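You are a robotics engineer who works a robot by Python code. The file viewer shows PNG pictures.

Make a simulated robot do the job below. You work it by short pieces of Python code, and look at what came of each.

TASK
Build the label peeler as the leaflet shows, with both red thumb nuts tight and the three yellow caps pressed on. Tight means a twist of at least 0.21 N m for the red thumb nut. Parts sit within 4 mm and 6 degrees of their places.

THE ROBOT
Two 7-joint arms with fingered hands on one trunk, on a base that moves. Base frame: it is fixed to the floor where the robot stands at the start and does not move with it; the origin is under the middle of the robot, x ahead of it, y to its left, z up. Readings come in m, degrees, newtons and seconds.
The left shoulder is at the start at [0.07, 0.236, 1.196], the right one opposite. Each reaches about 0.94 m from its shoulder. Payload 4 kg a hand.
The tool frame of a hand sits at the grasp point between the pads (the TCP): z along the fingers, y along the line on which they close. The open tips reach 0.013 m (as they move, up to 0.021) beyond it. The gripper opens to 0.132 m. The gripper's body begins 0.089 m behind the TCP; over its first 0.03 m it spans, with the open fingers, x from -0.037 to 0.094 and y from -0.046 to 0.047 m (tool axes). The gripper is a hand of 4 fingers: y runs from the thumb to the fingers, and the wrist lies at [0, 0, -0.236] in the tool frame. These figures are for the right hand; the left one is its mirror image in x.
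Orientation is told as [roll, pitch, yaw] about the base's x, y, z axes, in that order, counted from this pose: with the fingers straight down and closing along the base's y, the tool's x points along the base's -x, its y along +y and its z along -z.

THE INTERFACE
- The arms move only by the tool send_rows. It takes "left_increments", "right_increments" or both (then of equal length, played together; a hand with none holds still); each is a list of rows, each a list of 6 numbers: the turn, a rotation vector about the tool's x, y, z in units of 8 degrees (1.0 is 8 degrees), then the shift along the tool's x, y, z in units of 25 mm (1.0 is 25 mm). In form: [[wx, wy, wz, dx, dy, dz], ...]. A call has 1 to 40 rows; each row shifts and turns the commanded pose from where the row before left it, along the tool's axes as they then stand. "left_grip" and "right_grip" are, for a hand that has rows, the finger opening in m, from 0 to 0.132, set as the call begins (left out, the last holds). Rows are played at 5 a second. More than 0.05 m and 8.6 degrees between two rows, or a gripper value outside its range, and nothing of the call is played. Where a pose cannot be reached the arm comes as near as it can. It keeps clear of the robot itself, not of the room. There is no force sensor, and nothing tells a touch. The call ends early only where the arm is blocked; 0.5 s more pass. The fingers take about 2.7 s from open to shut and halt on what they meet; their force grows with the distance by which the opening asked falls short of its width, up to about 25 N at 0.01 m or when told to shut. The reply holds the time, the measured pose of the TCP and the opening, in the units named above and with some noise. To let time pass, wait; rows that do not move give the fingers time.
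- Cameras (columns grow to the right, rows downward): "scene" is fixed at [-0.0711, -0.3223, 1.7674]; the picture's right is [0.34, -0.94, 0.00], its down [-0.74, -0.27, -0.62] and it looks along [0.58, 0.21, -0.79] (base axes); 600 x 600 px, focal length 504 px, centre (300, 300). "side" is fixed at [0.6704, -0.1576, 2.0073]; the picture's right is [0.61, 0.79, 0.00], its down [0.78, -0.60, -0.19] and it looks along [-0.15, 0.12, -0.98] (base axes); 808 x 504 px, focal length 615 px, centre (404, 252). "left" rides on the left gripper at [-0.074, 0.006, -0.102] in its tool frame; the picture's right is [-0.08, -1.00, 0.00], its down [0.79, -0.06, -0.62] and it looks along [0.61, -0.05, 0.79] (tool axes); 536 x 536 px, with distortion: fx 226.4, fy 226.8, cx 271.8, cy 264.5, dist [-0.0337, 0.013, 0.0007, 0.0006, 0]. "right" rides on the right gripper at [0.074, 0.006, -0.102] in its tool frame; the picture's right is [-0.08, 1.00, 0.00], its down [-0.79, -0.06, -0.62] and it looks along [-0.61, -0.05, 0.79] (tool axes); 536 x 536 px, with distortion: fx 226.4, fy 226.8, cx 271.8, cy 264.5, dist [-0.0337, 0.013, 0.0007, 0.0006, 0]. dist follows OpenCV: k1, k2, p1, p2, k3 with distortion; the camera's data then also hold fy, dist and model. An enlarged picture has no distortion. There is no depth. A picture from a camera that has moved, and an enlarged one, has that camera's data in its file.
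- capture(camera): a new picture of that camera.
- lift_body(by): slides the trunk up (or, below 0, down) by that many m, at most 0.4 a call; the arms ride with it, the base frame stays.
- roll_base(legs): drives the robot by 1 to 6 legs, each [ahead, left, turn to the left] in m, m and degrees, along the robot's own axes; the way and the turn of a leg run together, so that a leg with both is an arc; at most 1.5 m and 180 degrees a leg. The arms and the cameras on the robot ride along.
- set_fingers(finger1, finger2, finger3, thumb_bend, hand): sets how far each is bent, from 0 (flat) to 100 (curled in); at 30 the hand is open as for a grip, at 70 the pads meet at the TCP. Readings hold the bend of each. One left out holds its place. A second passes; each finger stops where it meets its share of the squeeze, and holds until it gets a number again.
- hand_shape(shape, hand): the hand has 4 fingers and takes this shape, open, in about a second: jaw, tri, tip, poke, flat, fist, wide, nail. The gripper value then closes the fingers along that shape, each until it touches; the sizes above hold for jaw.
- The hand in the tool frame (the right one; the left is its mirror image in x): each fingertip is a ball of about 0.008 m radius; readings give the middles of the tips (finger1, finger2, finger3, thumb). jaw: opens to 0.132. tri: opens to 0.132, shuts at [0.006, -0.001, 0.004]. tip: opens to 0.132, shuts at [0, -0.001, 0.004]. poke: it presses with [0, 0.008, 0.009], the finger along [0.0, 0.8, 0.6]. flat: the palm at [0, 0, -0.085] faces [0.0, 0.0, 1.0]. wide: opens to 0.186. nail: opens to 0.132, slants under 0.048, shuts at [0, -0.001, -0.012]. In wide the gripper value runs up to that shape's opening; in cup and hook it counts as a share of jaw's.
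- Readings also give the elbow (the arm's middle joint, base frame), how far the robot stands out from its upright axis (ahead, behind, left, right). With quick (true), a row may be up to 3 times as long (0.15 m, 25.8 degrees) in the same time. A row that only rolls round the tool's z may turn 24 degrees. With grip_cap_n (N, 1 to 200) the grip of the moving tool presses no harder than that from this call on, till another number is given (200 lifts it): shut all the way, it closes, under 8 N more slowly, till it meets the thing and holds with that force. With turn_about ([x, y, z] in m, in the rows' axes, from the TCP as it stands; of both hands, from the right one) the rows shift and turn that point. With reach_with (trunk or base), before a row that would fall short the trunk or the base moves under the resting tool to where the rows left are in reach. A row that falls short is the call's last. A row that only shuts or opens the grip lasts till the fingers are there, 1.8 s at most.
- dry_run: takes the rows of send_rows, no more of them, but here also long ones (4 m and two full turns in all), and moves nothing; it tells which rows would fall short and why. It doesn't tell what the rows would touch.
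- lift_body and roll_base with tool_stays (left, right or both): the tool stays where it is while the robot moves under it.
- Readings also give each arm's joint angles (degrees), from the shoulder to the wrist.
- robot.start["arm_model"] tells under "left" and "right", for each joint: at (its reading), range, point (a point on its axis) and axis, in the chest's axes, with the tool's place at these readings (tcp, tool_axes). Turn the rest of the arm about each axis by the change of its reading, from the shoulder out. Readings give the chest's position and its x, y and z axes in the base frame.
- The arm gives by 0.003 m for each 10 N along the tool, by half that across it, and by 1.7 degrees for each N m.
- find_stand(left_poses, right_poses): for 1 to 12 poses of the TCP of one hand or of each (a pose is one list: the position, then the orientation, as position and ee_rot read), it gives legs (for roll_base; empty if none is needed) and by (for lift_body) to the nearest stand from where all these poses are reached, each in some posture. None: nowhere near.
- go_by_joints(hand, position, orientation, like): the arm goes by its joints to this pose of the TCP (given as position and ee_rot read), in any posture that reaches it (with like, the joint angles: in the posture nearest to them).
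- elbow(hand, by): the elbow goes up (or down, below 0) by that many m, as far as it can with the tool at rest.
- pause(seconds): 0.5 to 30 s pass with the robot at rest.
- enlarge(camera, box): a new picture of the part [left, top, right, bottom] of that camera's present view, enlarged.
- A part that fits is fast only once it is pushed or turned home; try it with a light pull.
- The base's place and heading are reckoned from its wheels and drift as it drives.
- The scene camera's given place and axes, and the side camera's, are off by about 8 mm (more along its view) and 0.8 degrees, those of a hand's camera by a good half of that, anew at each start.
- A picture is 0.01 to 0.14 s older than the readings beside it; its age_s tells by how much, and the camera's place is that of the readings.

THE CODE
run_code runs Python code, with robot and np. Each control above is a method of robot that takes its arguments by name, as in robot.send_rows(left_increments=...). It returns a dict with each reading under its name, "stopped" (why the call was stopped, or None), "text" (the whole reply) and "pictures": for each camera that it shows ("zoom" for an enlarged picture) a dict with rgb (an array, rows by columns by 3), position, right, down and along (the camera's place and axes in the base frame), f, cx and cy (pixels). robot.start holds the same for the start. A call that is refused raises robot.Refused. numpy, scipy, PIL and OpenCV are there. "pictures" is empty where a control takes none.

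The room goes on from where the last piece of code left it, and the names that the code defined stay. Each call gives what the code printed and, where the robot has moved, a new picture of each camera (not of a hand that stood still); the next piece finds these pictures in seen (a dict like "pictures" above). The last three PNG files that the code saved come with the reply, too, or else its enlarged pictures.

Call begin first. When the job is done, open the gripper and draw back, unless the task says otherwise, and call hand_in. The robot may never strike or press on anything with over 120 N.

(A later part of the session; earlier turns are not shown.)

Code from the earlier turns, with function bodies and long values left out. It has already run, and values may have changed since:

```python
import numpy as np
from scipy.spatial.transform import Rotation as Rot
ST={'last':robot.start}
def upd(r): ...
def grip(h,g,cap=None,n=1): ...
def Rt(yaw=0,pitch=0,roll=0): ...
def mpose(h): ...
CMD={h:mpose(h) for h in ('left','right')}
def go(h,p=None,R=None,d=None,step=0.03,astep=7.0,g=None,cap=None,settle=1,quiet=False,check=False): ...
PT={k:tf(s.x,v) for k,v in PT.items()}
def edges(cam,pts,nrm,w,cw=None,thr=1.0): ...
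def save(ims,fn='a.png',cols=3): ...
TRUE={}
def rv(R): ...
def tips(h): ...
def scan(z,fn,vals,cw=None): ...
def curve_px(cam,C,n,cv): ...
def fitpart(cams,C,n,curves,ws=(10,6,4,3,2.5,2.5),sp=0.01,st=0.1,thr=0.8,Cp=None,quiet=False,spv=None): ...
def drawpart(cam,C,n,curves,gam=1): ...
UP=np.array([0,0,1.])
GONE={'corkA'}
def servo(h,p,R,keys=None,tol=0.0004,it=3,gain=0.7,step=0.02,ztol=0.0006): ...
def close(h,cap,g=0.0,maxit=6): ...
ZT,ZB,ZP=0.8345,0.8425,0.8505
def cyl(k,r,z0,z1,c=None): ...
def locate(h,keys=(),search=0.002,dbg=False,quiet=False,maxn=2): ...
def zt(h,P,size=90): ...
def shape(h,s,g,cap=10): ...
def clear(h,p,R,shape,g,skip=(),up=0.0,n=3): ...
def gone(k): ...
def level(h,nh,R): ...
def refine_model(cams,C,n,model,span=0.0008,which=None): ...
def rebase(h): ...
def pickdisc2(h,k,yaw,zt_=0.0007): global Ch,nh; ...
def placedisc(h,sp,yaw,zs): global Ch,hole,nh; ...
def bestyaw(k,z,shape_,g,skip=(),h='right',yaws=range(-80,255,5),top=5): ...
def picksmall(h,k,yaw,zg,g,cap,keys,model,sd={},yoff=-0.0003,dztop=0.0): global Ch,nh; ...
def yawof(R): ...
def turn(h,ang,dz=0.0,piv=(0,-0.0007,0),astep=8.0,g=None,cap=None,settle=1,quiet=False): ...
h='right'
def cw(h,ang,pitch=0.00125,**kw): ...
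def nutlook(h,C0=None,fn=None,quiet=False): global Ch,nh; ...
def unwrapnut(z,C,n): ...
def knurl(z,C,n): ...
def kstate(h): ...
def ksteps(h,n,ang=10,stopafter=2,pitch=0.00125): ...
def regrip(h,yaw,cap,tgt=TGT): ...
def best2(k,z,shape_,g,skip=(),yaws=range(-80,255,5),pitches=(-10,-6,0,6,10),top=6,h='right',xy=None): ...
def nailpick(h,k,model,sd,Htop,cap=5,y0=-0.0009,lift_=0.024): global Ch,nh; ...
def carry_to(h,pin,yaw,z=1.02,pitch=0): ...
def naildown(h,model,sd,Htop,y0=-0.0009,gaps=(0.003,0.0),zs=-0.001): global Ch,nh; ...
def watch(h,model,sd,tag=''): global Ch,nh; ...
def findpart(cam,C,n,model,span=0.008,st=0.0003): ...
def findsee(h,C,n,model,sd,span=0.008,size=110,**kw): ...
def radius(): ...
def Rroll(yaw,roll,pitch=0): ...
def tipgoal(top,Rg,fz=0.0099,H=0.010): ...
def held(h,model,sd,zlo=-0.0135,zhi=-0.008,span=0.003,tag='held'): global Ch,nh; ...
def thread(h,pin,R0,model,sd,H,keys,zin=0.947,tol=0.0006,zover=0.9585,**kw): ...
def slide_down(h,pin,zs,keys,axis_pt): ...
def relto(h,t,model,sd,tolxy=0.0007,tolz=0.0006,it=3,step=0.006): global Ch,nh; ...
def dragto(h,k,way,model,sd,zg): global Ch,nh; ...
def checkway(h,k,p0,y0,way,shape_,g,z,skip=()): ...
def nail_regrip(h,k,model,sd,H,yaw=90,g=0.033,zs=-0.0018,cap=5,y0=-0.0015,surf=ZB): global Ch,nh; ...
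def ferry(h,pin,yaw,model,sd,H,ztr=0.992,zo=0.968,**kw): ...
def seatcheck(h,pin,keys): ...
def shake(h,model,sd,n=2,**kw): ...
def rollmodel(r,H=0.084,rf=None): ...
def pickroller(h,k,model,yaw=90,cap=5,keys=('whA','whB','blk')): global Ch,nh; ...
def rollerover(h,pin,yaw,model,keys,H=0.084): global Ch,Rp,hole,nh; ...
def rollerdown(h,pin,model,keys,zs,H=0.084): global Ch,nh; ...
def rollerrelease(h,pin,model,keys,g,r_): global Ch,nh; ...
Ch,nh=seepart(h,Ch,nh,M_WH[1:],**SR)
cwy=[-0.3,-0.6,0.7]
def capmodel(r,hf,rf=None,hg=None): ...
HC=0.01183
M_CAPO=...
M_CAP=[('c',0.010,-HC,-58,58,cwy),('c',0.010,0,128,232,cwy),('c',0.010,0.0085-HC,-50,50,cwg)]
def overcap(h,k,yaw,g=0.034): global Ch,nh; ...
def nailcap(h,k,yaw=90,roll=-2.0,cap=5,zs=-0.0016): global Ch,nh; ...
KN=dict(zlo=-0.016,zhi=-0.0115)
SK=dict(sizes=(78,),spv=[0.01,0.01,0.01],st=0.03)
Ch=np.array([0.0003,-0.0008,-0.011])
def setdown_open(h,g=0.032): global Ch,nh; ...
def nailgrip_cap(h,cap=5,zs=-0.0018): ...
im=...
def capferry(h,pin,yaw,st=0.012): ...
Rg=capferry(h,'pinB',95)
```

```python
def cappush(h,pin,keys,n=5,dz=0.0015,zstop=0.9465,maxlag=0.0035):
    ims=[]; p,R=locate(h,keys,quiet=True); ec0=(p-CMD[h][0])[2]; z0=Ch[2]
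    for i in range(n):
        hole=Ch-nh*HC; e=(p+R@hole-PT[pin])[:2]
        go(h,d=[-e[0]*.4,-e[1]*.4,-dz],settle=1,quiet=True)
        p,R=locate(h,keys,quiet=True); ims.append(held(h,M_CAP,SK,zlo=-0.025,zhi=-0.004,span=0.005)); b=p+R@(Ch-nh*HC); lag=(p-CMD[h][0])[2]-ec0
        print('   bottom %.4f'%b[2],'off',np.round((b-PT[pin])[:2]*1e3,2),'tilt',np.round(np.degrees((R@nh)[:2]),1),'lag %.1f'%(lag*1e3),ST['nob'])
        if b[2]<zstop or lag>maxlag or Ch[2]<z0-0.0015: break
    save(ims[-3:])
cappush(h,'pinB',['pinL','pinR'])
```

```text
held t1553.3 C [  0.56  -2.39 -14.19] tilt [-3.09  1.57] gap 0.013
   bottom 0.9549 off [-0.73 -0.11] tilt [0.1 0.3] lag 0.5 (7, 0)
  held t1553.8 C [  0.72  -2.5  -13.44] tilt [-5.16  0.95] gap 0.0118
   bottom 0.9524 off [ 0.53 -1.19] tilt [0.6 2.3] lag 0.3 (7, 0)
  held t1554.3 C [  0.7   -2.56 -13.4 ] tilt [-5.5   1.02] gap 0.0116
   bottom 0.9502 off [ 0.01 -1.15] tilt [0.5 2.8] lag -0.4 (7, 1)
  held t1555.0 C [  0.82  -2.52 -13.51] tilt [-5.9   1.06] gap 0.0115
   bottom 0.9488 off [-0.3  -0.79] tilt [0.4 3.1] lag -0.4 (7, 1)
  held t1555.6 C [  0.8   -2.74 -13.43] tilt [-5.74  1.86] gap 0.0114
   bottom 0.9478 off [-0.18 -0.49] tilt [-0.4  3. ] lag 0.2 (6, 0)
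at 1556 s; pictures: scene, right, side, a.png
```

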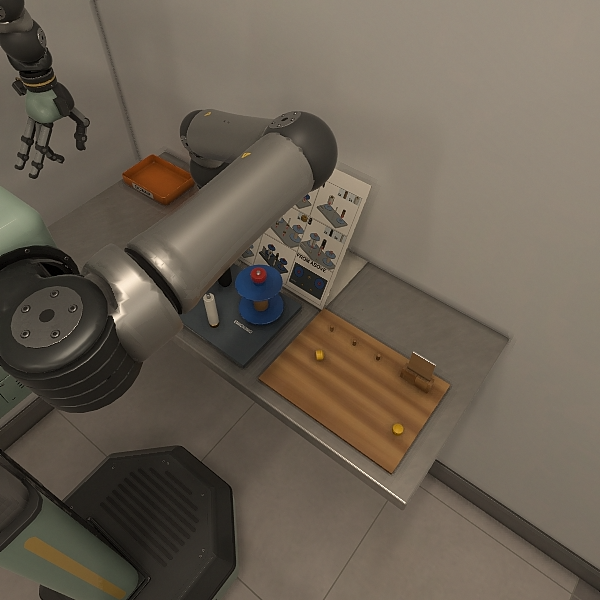

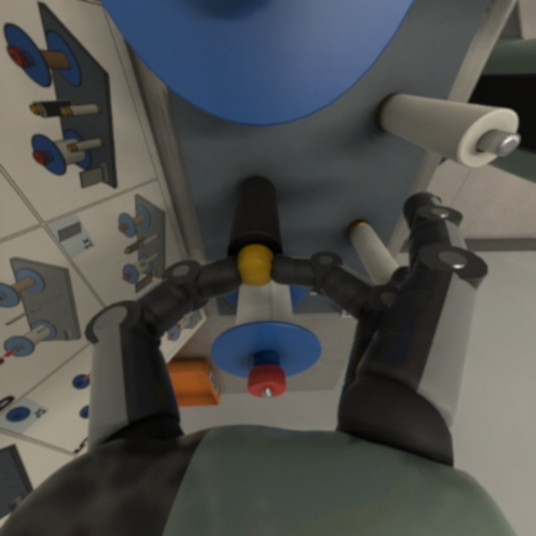

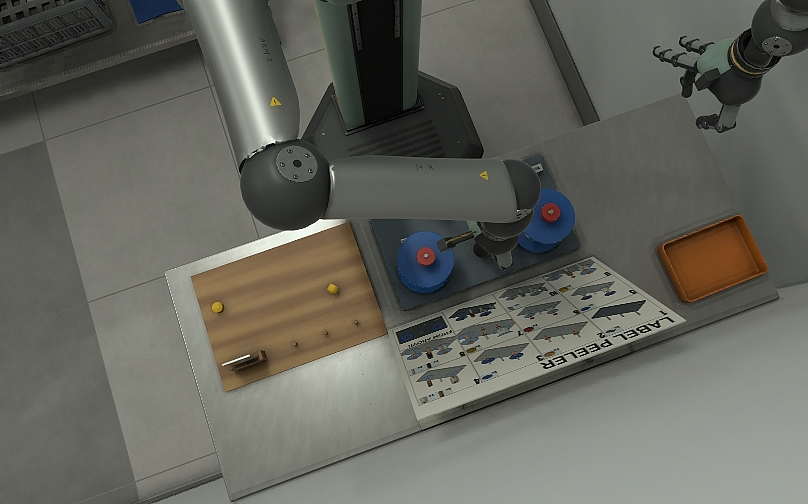

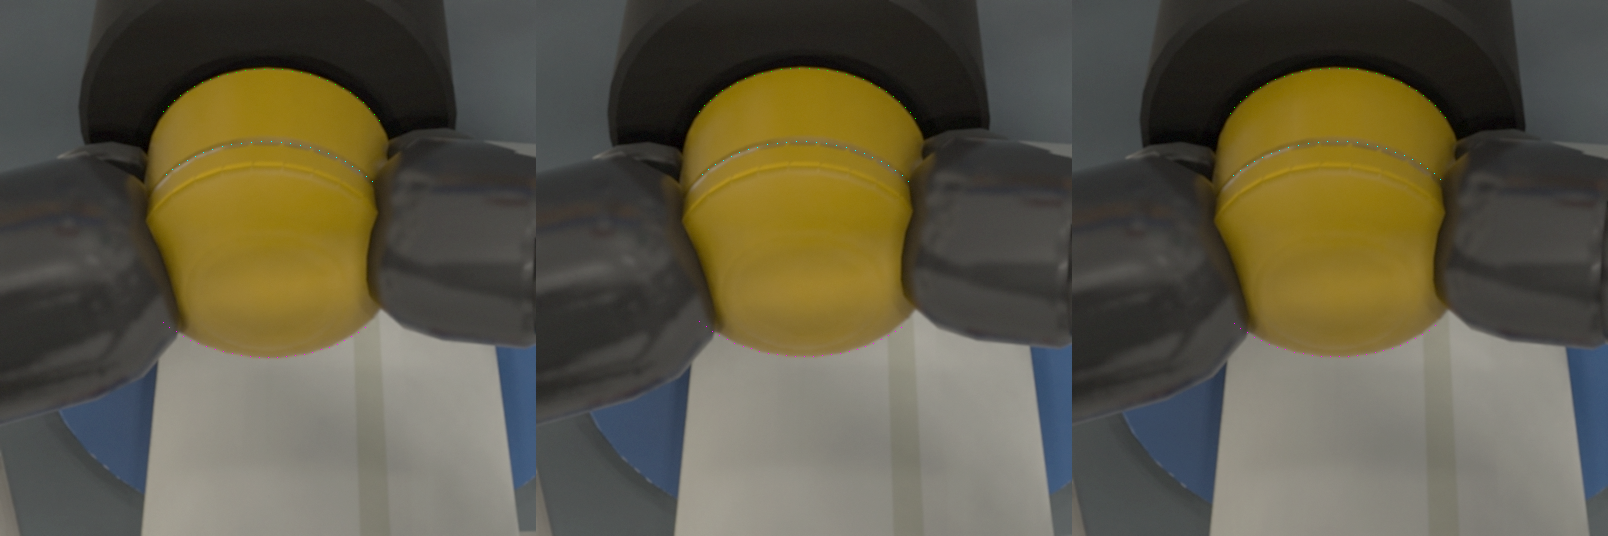

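```python
grip(h,0.032,cap=5); grip(h,0.032,n=2)
def capheight(h,pin,keys,quiet=False):
    p,R=locate(h,keys,quiet=True); C=np.r_[PT[pin][:2],0.9465+HC]
    z=zt(h,C,78); best=None
    for dz in (-0.002,0,0.002,0.004):
        C1,n1=fitpart([z],C+[0,0,dz],UP,M_CAPO,ws=(14,8,5,3,2.5),spv=[0.0005,0.0005,0.01],st=0.03,quiet=True)
        sc=np.mean([edges(z,*curve_px(z,C1,n1,cv),1.5,cv[-1],0.8)[1].mean() for cv in M_CAPO])
        if best is None or sc>best[0]: best=(sc,C1,n1)
    sc,C1,n1=best; b=C1-n1*HC
    if not quiet: print('  cap on',pin,'bottom %.4f'%b[2],'off',np.round((b-PT[pin])[:2]*1e3,2),'tilt',np.round(np.degrees(n1[:2]),1),'score %.2f'%sc,ST['nob'])
    ST['capz']=b[2]; return drawpart(z,C1,n1,M_CAPO,0.7)
ims=[capheight(h,'pinB',['pinL','pinR'])]; rebase(h)
go(h,R=Rt(95),d=[0,0,0.025],step=0.008,settle=2,quiet=True); ims.append(capheight(h,'pinB',['pinL','pinR']))
go(h,d=[0,0,0.03],step=0.015,settle=0,quiet=True)
upd(robot.hand_shape(shape='poke',hand=h)); print(tips(h),ST['last']['right_bend'])
ims.append(robot.capture(camera='right')['pictures']['right']['rgb']); save(ims)
```

```text
cap on pinB bottom 0.9454 off [-0.51  0.  ] tilt [-0.2 -0. ] score 0.79 (7, 1)
  cap on pinB bottom 0.9460 off [-0.52 -0.32] tilt [0.  0.1] score 0.93 (10, 0)
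[[ 0.0237  0.0105 -0.0317]
 [ 0.001   0.0122 -0.0293]
 [-0.0233  0.0101 -0.0319]
 [ 0.0002  0.0019  0.0056]] [81.0, 78.0, 81.0, 85.0]
at 1562 s; pictures: scene, right, side, a.png
```

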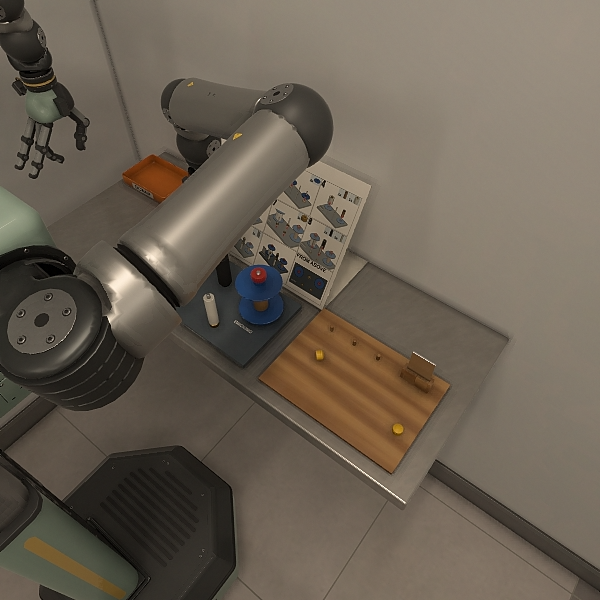

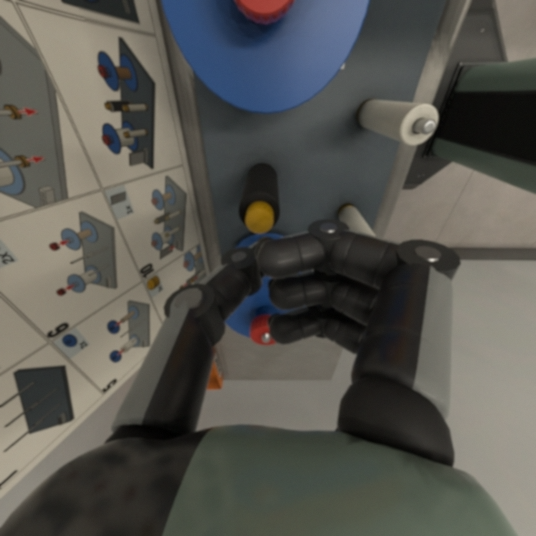

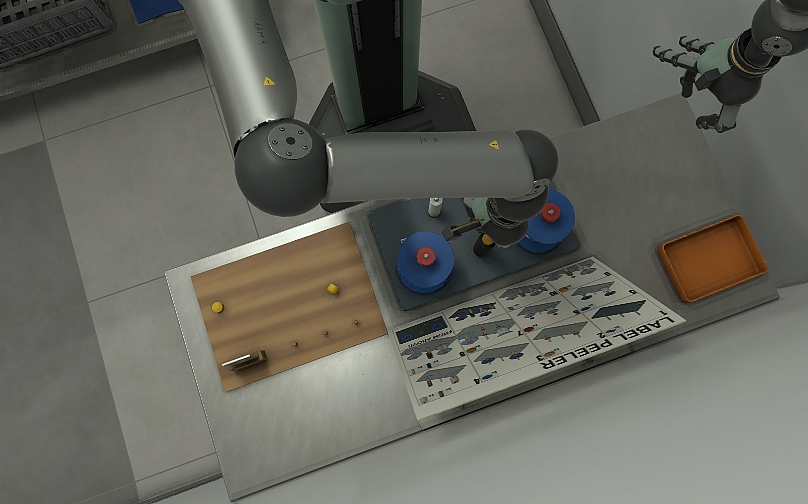

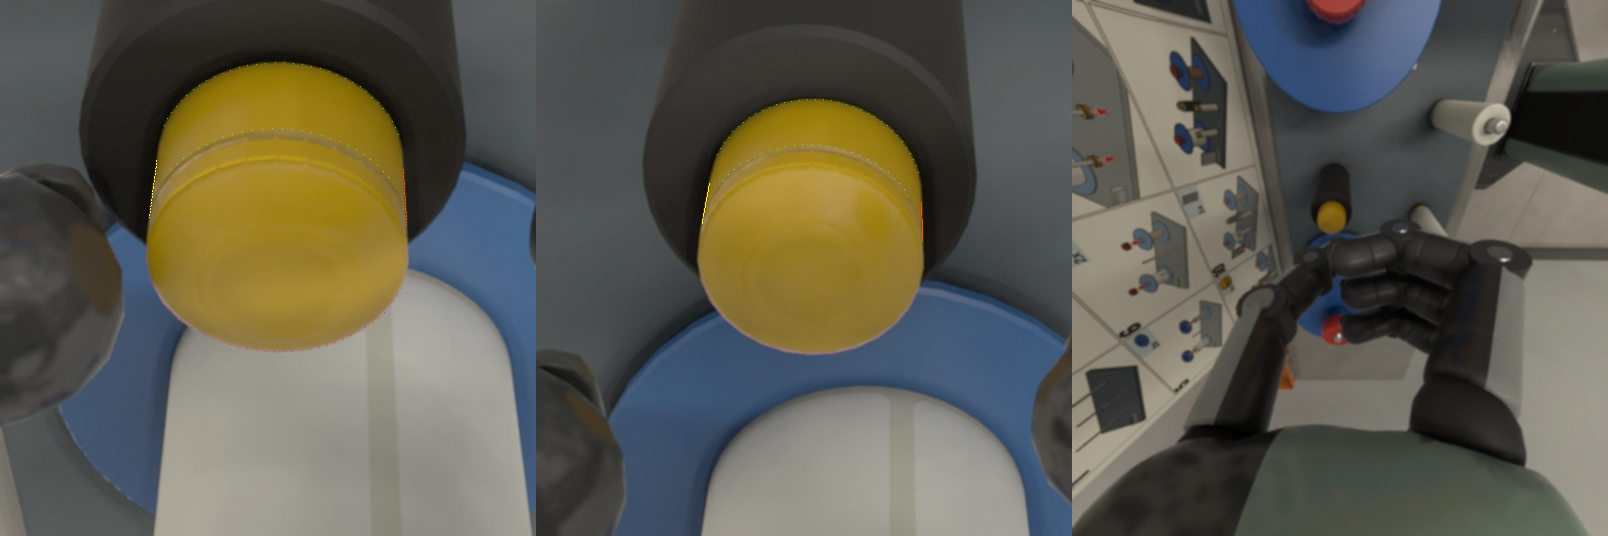

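```python
def press(h,pin,keys,yaw,Fmax=25,dz=0.002):
    Rg=Rt(yaw); T=np.array([0,0.0019,0.0056]); xy=PT[pin][:2]-(Rg@T)[:2]
    locate(h,keys,quiet=True); rebase(h)
    servo(h,np.r_[xy,0.980],Rg,keys=keys,tol=0.0006,step=0.012)
    ec0=(TRUE[h][0]-CMD[h][0])[2]; T0=tips(h)[3].copy(); ims=[]
    for i in range(14):
        p,R=TRUE[h]; e=(p+R@tips(h)[3]-PT[pin])[:2]
        go(h,d=[-np.clip(e[0],-.002,.002)*.3,-np.clip(e[1],-.002,.002)*.3,-dz],settle=1,quiet=True); p,R=locate(h,keys,quiet=True); lag=(p-CMD[h][0])[2]-ec0
        z=zt(h,np.r_[PT[pin][:2],0.951],60); B=np.r_[PT[pin][:2],0.9455]
        tn=np.arctan2(*(z['position']-B)[[1,0]])+np.radians(np.linspace(-45,45,19))
        rim=scan(z,lambda hh:(np.r_[B[:2],hh],0.010,tn),np.arange(0.941,0.951,0.0001),cw=cwy)
        print('  TCP %.4f lag %.1f mm (%.0f N)'%(p[2],lag*1e3,lag/0.0003),'thumb',np.round(tips(h)[3]*1e3,1),'off',np.round((p+R@tips(h)[3]-PT[pin])[:2]*1e3,1),'rim',rim[:1],ST['nob']); ims.append(z['rgb'])
        if lag/0.0003>Fmax or np.linalg.norm(tips(h)[3]-T0)>0.008: break
    upd(robot.pause(seconds=0.5))
    go(h,np.r_[CMD[h][0][:2],0.985],step=0.006,settle=0,quiet=True); go(h,d=[0,0,0.015],settle=2,quiet=True)
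    ims=[ims[0],ims[-1],capheight(h,pin,keys)]; save(ims)
press(h,'pinB',['pinL','pinR'],95,Fmax=22)
```

```text
servo err mm [-0.63  0.18 -0.05] n (20, 0) tries 3 true-cmd [-0.1 -0.1 -1. ] [ 0.1  -0.12 -0.02]
  TCP 0.9780 lag 0.0 mm (0 N) thumb [-0.1 -0.1  3.3] off [1.4 0.8] rim [(0.9456, 21.5)] (19, 0)
  TCP 0.9759 lag -0.0 mm (-0 N) thumb [-0.1 -0.1  3.3] off [1.4 1. ] rim [(0.9452, 23.7)] (19, 0)
  TCP 0.9748 lag 0.9 mm (3 N) thumb [-0.5  1.   3.5] off [-0.2  0.9] rim [(0.9456, 33.4)] (18, 0)
  TCP 0.9745 lag 2.6 mm (9 N) thumb [-0.5  1.   3.5] off [0.3 0.8] rim [(0.9454, 32.5)] (18, 0)
  TCP 0.9743 lag 4.4 mm (15 N) thumb [-0.5  1.   3.5] off [0.1 1. ] rim [(0.9458, 36.8)] (18, 0)
  TCP 0.9745 lag 6.5 mm (22 N) thumb [-0.6  2.2  2.6] off [-0.8  0.9] rim [(0.9457, 35.8)] (19, 0)
  TCP 0.9740 lag 8.1 mm (27 N) thumb [-0.6  2.2  2.6] off [-0.1  1. ] rim [(0.9456, 35.7)] (19, 0)
  cap on pinB bottom 0.9460 off [ 0.08 -0.28] tilt [-0.  -0.2] score 0.90 (22, 0)
at 1572 s; pictures: scene, right, side, a.png
```

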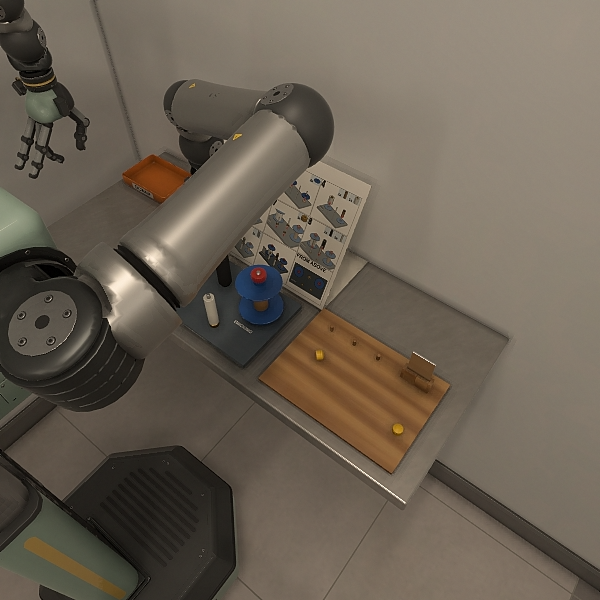

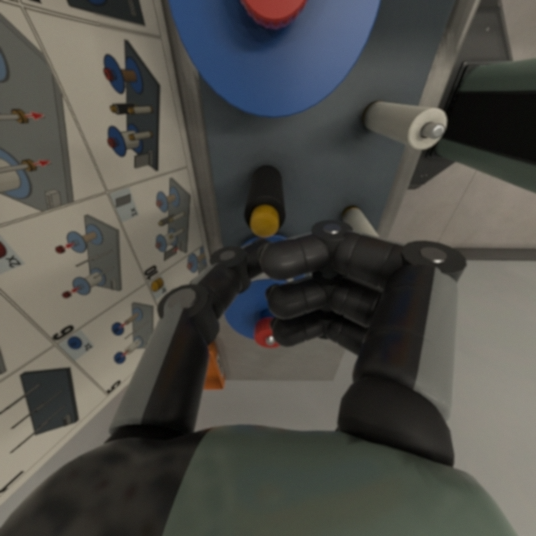

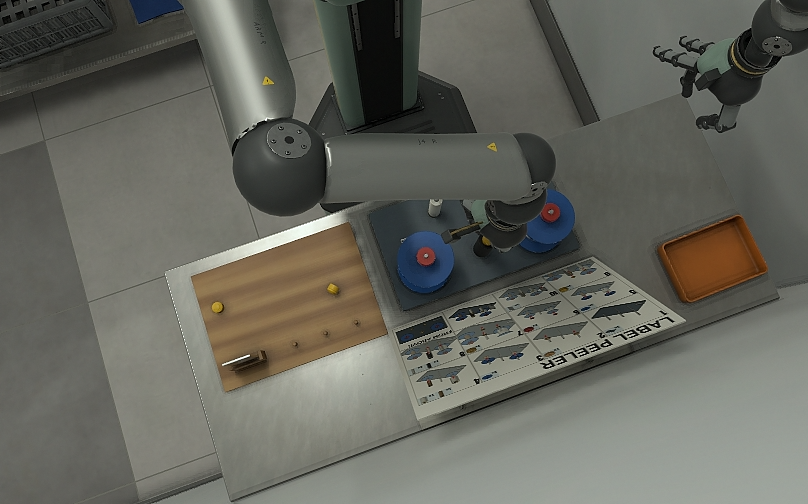

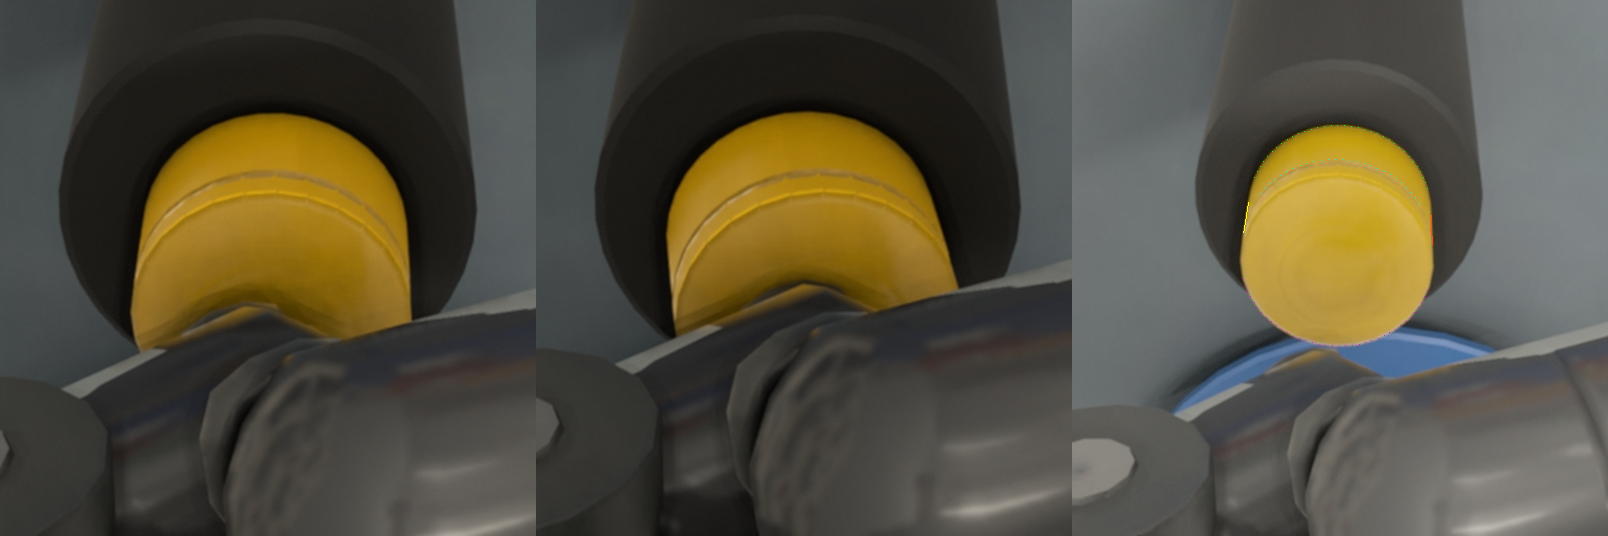

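```python
def pulltest(h,pin,keys,yaw,cap=3,dz=0.0015,n=3):
    global Ch,nh
    Rg=Rt(yaw); xy=PT[pin][:2]-(Rg@np.array([0,-0.001,0]))[:2]
    go(h,np.r_[xy,max(1.005,CMD[h][0][2])],Rg,settle=0,quiet=True)
    shape(h,'tip',0.034,cap=10); locate(h,keys,quiet=True); rebase(h)
    servo(h,np.r_[xy,0.975],Rg,keys=keys,tol=0.001,step=0.012,it=1)
    servo(h,np.r_[xy,0.9605],Rg,keys=keys,tol=0.0005,step=0.006)
    ims=[capheight(h,pin,keys)]; p,R=TRUE[h]; Ch=R.T@(np.r_[PT[pin][:2],ST['capz']+HC]-p); nh=R.T@UP
    close(h,cap); p,R=locate(h,keys,quiet=True); ec0=(p-CMD[h][0])[2]; up=0
    for i in range(n+1):
        if i: go(h,d=[0,0,dz],settle=1,quiet=True); up+=dz
        p,R=locate(h,keys,quiet=True); im=held(h,M_CAP,SK,zlo=-0.005,zhi=0.012,span=0.004); b=p+R@(Ch-nh*HC)
        print('   up %.1f: bottom %.4f'%(up*1e3,b[2]),'tilt',np.round(np.degrees((R@nh)[:2]),1),'lag %.1f'%(((p-CMD[h][0])[2]-ec0)*1e3))
        if b[2]>0.9478: print('   LOOSE'); break
    ims.append(im); go(h,d=[0,0,-up],settle=1,quiet=True)
    grip(h,0.034,cap=5); grip(h,0.034,n=2); ims.append(capheight(h,pin,keys)); rebase(h)
    go(h,d=[0,0,0.02],step=0.008,settle=0,quiet=True); go(h,d=[0,0,0.025],settle=1,quiet=True); save(ims)
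pulltest(h,'pinB',['pinL','pinR'],95)
```

```text
servo err mm [ 1.2  -1.88 -1.3 ] n (12, 0) tries 1 true-cmd [ 1.2 -1.9 -1.3] [0.1  0.   0.02]
  servo err mm [ 0.19 -0.06  0.34] n (9, 0) tries 3 true-cmd [ 1.  -0.5 -0.4] [ 0.04  0.05 -0.06]
  cap on pinB bottom 0.9460 off [ 0.14 -0.05] tilt [ 0.1 -0. ] score 0.90 (9, 0)
  closed after 3 gap 0.0161 [[0.0235, 0.092, -0.0028], [0.0002, 0.0154, 0.0049], [-0.0237, 0.0957, -0.0062], [0.0003, -0.0187, 0.0037]]
  held t1583.6 C [-0.06 -0.38  3.02] tilt [-1.02  1.93] gap 0.0161
   up 0.0: bottom 0.9460 tilt [-2.   0.8] lag -0.0
  held t1584.4 C [-0.17 -0.58  3.88] tilt [-1.27  2.02] gap 0.016
   up 1.5: bottom 0.9460 tilt [-2.1  1. ] lag -0.6
  held t1584.8 C [-0.22 -0.64  4.94] tilt [-1.11  2.28] gap 0.0159
   up 3.0: bottom 0.9461 tilt [-2.3  0.8] lag -1.0
  held t1585.4 C [ 0.09 -0.18  7.19] tilt [-0.98  2.13] gap 0.0156
   up 4.5: bottom 0.9459 tilt [-2.2  0.7] lag -0.4
  cap on pinB bottom 0.9460 off [ 0.08 -0.1 ] tilt [0.1 0.2] score 0.88 (9, 0)
at 1590 s; pictures: scene, right, side, a.png
```

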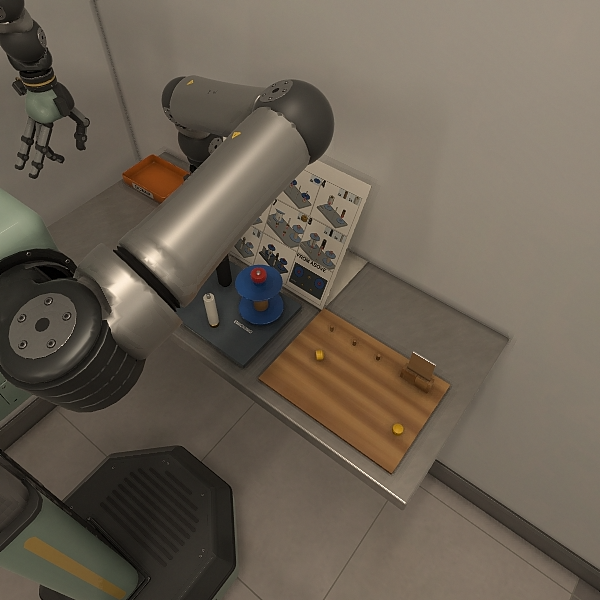

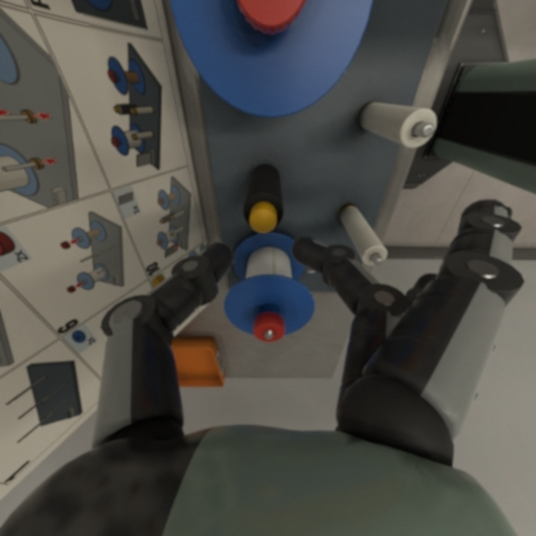

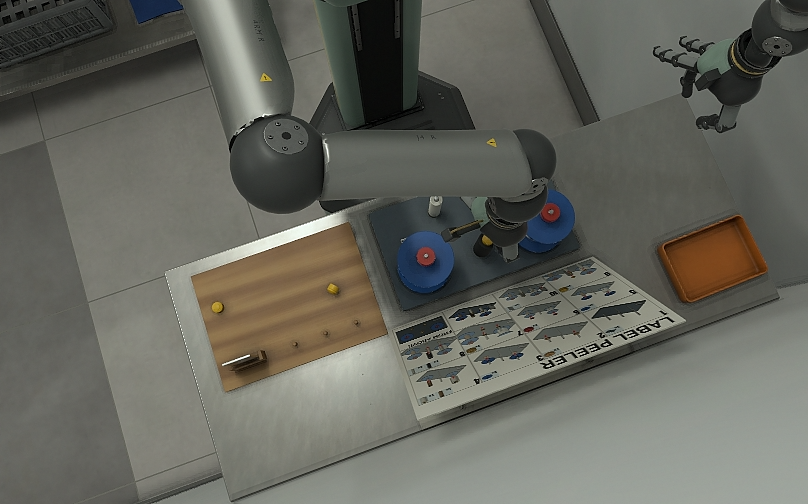

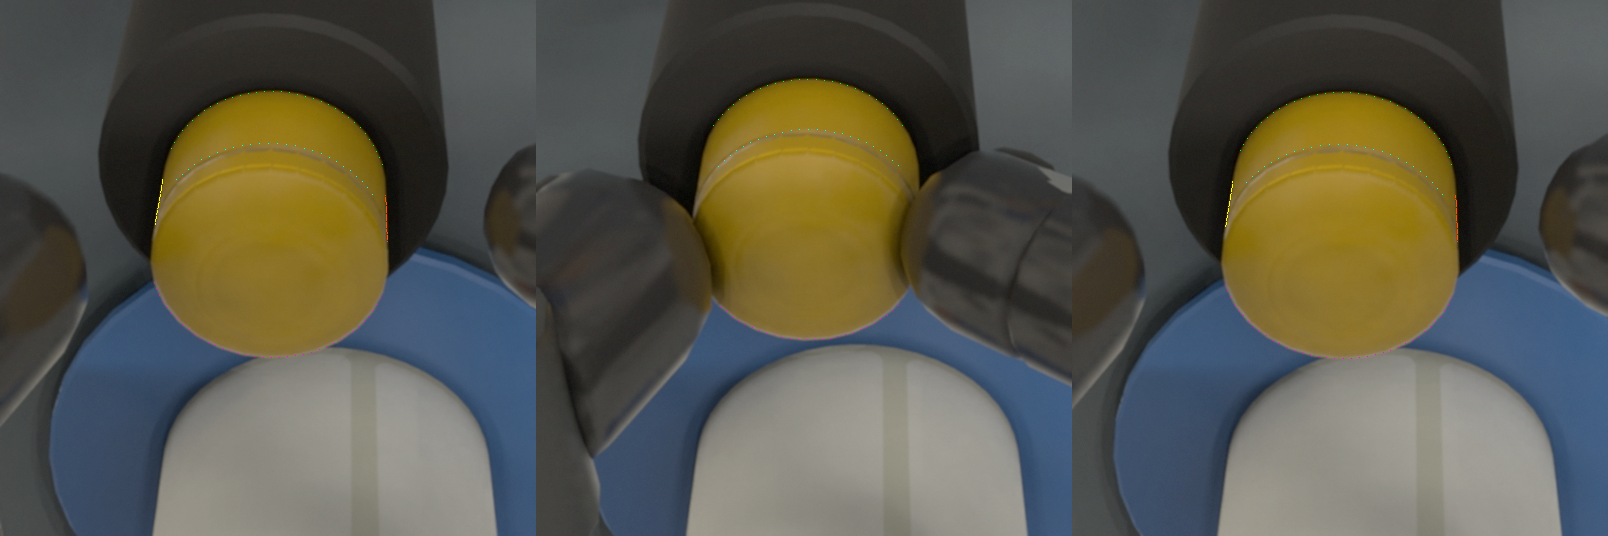

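```python
cyl('cappinB',0.010,0.9445,0.961,PT['pinB']); GONE.add('pinB')
def capfetch(h,k,uto=0.435,yaw=90,roll=-2.0):
    global Ch,nh
    Rg=Rroll(yaw,roll); off=Rg@np.array([0,-0.0015,-0.006]); xy=(PT[k]-off)[:2]
    print('clear',clear(h,np.r_[xy,ZB-0.0015],Rg,'nail',0.032,skip=(k,'board'),up=0.06,n=2))
    go(h,[xy[0],xy[1],max(CMD[h][0][2],0.905)],Rg,check=True,settle=0,quiet=True,step=0.025)
    if ST['last'][h+'_shape']!='nail': shape(h,'nail',0.032,cap=10)
    else: grip(h,0.032,cap=10)
    go(h,[xy[0],xy[1],0.868],Rg,settle=2,quiet=True,step=0.02)
    pm,Rm=mpose(h); CMD[h]=(pm,CMD[h][1])
    Ch,nh=findsee(h,Rm.T@(PT[k]-pm),Rm.T@UP,M_CAPO,dict(SK,st=0.003),span=0.005,size=90,fn=None)
    relto(h,np.array([0,-0.0015,-0.006])+nh*(HC-0.015),M_CAPO,SK,it=1)
    gone(k)
    if PT[k][0]>uto+0.006:
        naildown(h,M_CAPO,SK,HC,y0=-0.0015,gaps=(0.0025,)); close(h,3); held(h,M_CAP,SK,zlo=-0.016,zhi=-0.005,span=0.005)
        go(h,d=[0,0,0.002],settle=0,quiet=True); go(h,d=[uto-PT[k][0],0,0],step=0.005,settle=1,quiet=True); held(h,M_CAP,SK,zlo=-0.016,zhi=-0.005,span=0.005)
        setdown_open(h)
    else: naildown(h,M_CAPO,SK,HC,y0=-0.0015,gaps=(0.003,))
    return nailgrip_cap(h)
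go(h,[0.48,0.05,1.02],Rt(90),settle=0,quiet=True,check=True)
ims=capfetch(h,'capC'); ims.append(shake(h,M_CAP,SK,1,**KN)); save(ims,cols=2)
```

```text
clear [('holder', 30.6), ('peel', 38.9)]
  part C [ 1.48 -1.88 13.43] n [ 0.0021  0.0371 -0.9993] inl [1.0, 1.0, 0.74, 1.0, 1.0] rms 0.29 sd [0.06 0.02 0.1 ] [0.13 0.14]
  relto [-0.  -1.6 -2.8] got [-0.1 -2.6 -2.5] mpose-cmd [-0.5  0.4  0.4]
 gap 0.0025 target [  0.   -1.3 -10.4] got [  0.2  -1.3 -10.6] mpose-cmd [-1.1  0.   0.9] [[-0.0004, 0.0231, -0.011], [-0.0004, -0.0265, -0.0117]]
  closed after 3 gap 0.016 [[0.0227, 0.0919, -0.0043], [-0.0001, 0.0142, -0.0109], [-0.023, 0.0915, -0.0039], [0.0003, -0.0197, -0.0135]]
  held t1607.5 C [  0.44  -1.55 -11.26] tilt [0.26 2.48] gap 0.016
  held t1609.6 C [  0.54  -1.53 -11.39] tilt [0.11 2.51] gap 0.016
  part C [  0.32  -1.36 -10.9 ] n [ 0.0039  0.0366 -0.9993] inl [1.0, 1.0, 0.85, 1.0, 1.0] rms 0.27 sd [0.05 0.02 0.07] [0.12 0.13]
 gap 0.0 target [  0.   -1.2 -13.7] got [  0.3  -1.6 -13.3] mpose-cmd [-1.3 -0.6  1.2] [[-0.0004, 0.0244, -0.0101], [-0.0001, -0.0262, -0.0117]]
  closed after 4 gap 0.0147 [[0.0226, 0.0824, 0.0006], [-0.0002, 0.0139, -0.0106], [-0.0225, 0.0818, 0.0008], [0.0004, -0.0196, -0.0134]]
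  held t1616.8 C [  0.59  -1.6  -14.33] tilt [0.2  0.46] gap 0.0147
  held t1617.4 C [  0.58  -1.55 -14.33] tilt [0.03 0.81] gap 0.0147
  held t1621.6 C [  0.61  -1.35 -14.5 ] tilt [-0.74  2.04] gap 0.0147
at 1622 s; pictures: scene, right, side, a.png
```

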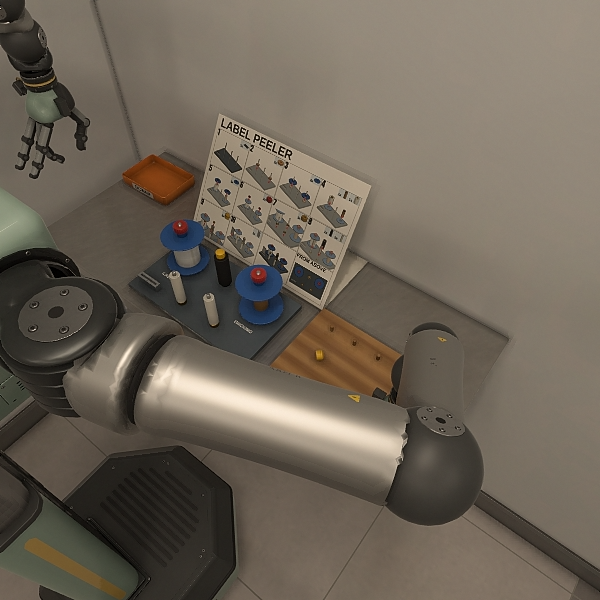

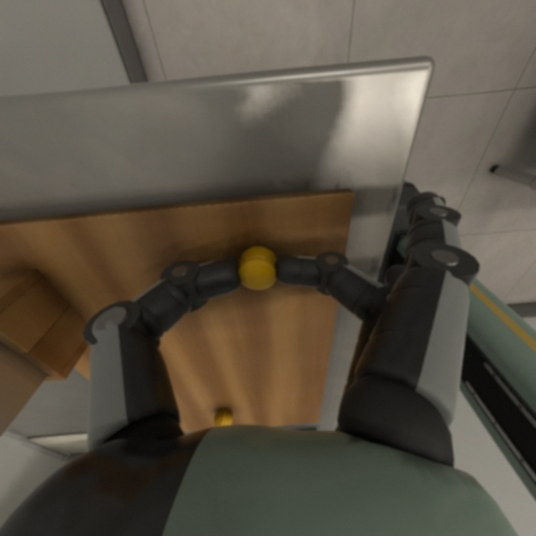

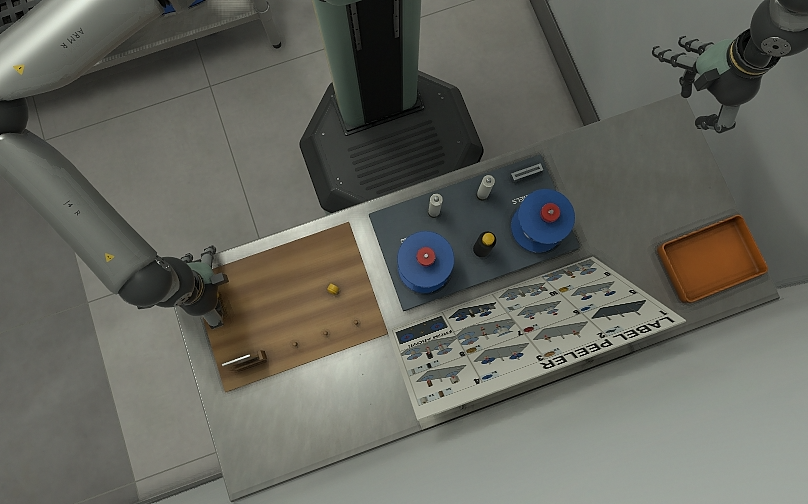

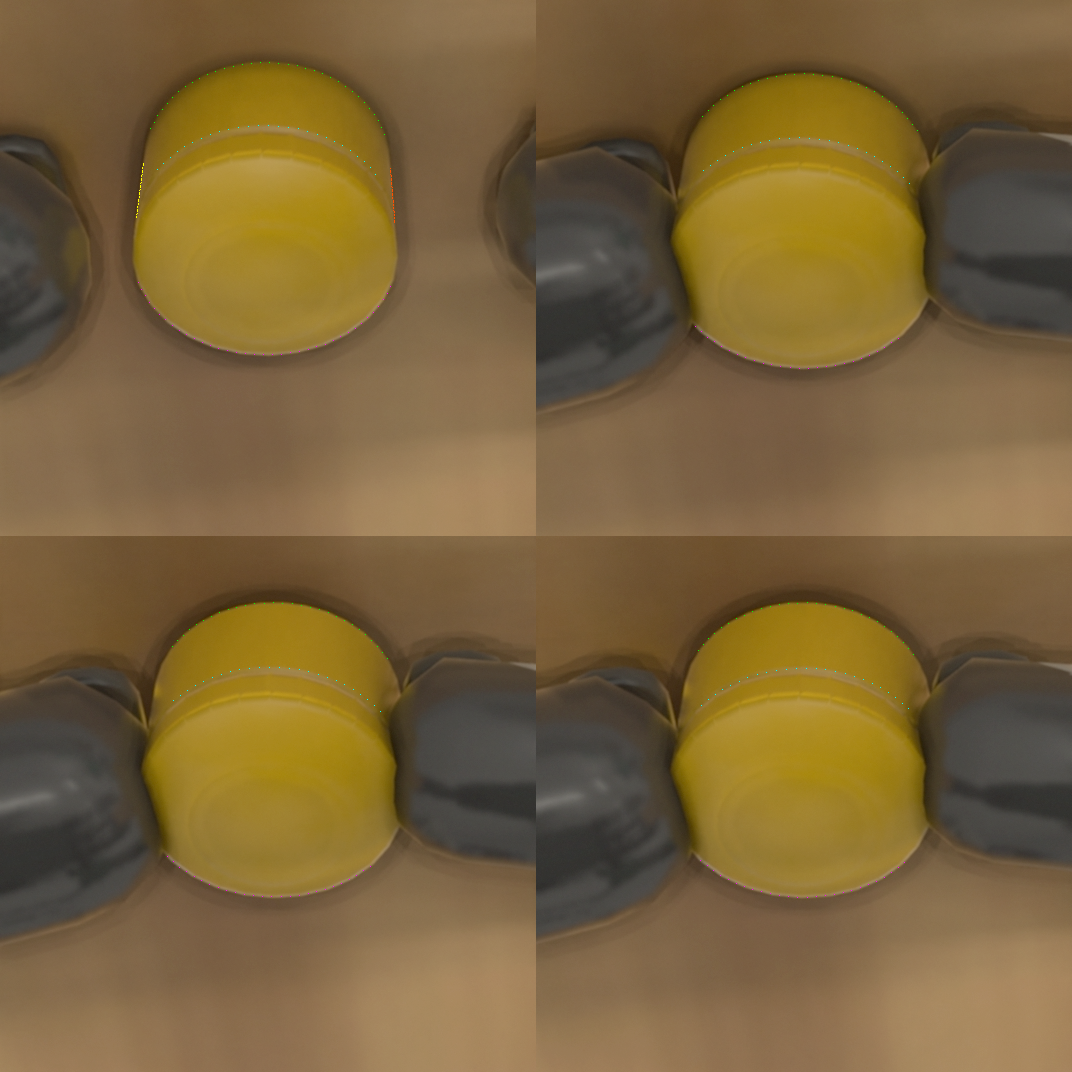

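```python
import inspect
print(mpose('right'))
```

```text
(array([ 0.4329, -0.2494,  0.8469]), array([[ 0.0009, -0.9993, -0.0366],
       [-1.    , -0.0009, -0.    ],
       [-0.    ,  0.0366, -0.9993]]))
at 1622 s; pictures: none, as the robot has not moved
```

```python
im=held(h,M_CAP,SK,**KN); save([im])
```

```text
  held t1621.6 C [  0.61  -1.35 -14.52] tilt [-0.84  2.05] gap 0.0147
at 1622 s; pictures: a.png
```

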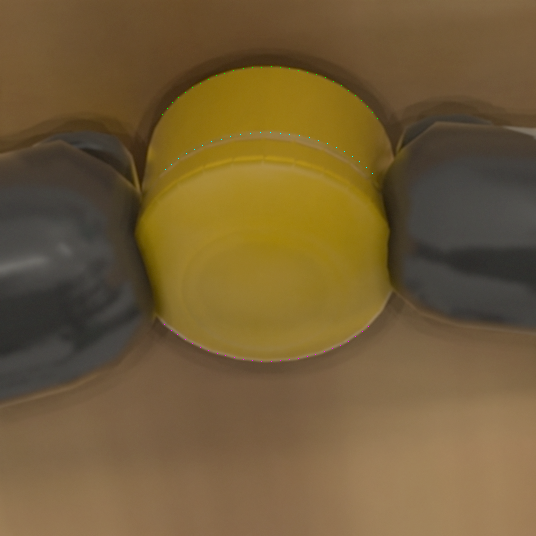

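```python
Rg=capferry(h,'pinL',50)
print(locate(h,['pinR'],quiet=True)[0], ST['nob'])
im=held(h,M_CAP,SK,**KN); save([im])
```

```text
held t1628.6 C [  0.48  -1.61 -14.63] tilt [-2.12  0.2 ] gap 0.0148
  held t1631.0 C [  0.55  -1.7  -14.81] tilt [-2.2  -0.73] gap 0.0148
clear [('cappinB', 42.7), ('rolpinB', 42.7)]
[0.4297 0.2991 0.9674] (6, 0)
  held t1638.5 C [  0.42  -1.53 -14.29] tilt [-0.04 -0.72] gap 0.015
at 1639 s; pictures: scene, right, side, a.png
```

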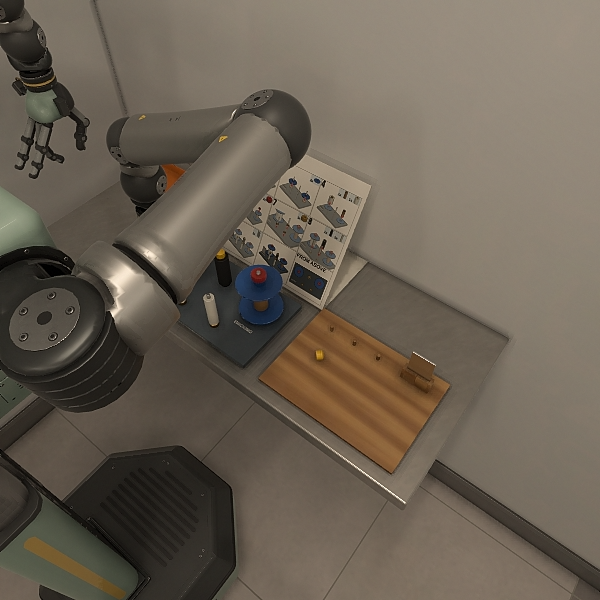

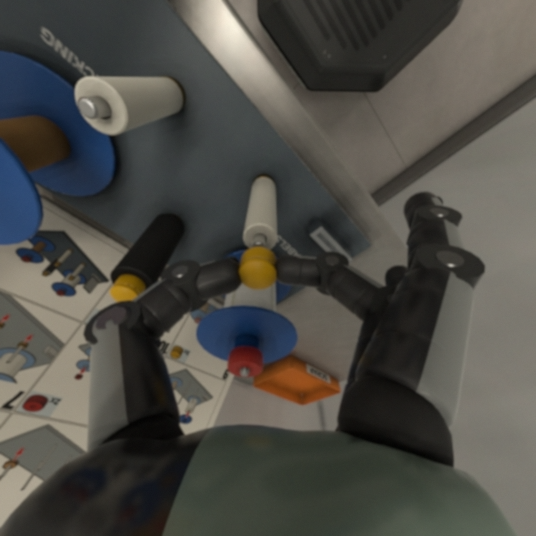

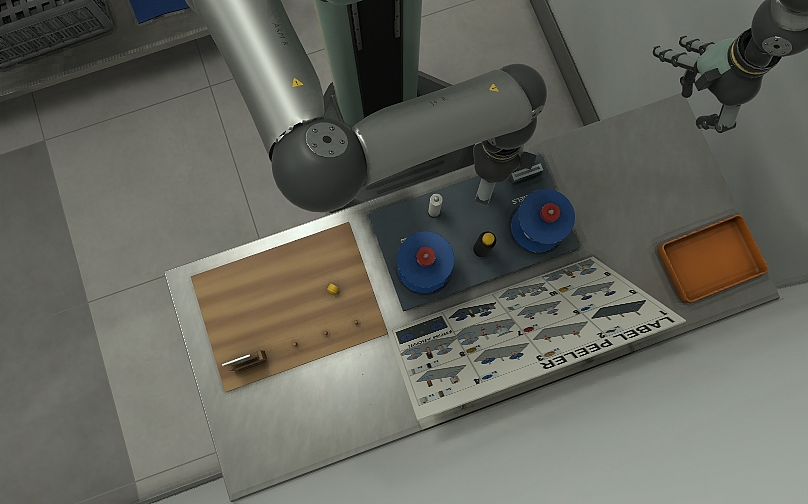

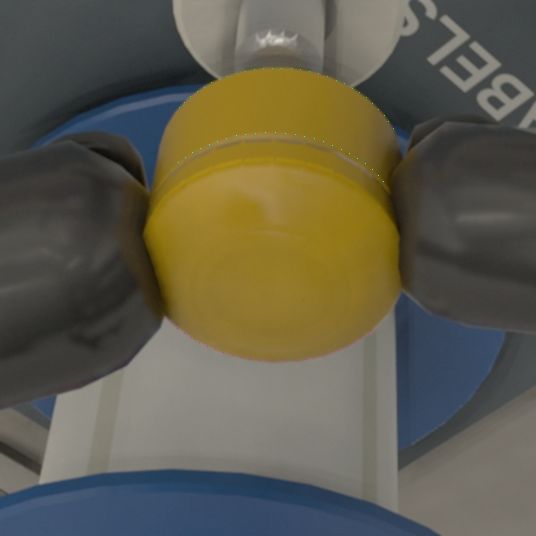

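```python
hole=thread(h,'pinL',Rg,M_CAP,SK,HC,['pinR'],zin=0.9535,tol=0.0005,zover=0.958,zlo=-0.02,zhi=-0.006,span=0.005)
```

```text
held t1638.5 C [  0.39  -1.53 -14.25] tilt [-0.05 -0.68] gap 0.015
  hole err mm [-1.73 -0.26 11.83] tilt 2.0 (6, 0)
  held t1639.4 C [  0.42  -1.54 -14.3 ] tilt [ 0.04 -0.57] gap 0.015
  hole err mm [-0.15 -0.66  0.92] tilt 0.5 (6, 0)
  held t1640.0 C [  0.39  -1.53 -14.27] tilt [ 0.02 -0.47] gap 0.015
  hole err mm [1.09 0.63 0.3 ] tilt 0.6 (6, 0)
  held t1640.4 C [  0.42  -1.54 -14.3 ] tilt [ 0.01 -0.55] gap 0.015
  hole err mm [ 0.56  0.38 -0.47] tilt 0.5 (6, 0)
  held t1641.6 C [  0.51  -1.52 -14.42] tilt [-0.03 -0.56] gap 0.015
  in: hole [0.4313 0.2976 0.9546] off [-0.83 -0.48] z lag mm 0.9
at 1642 s; pictures: scene, right, side, a.png
```

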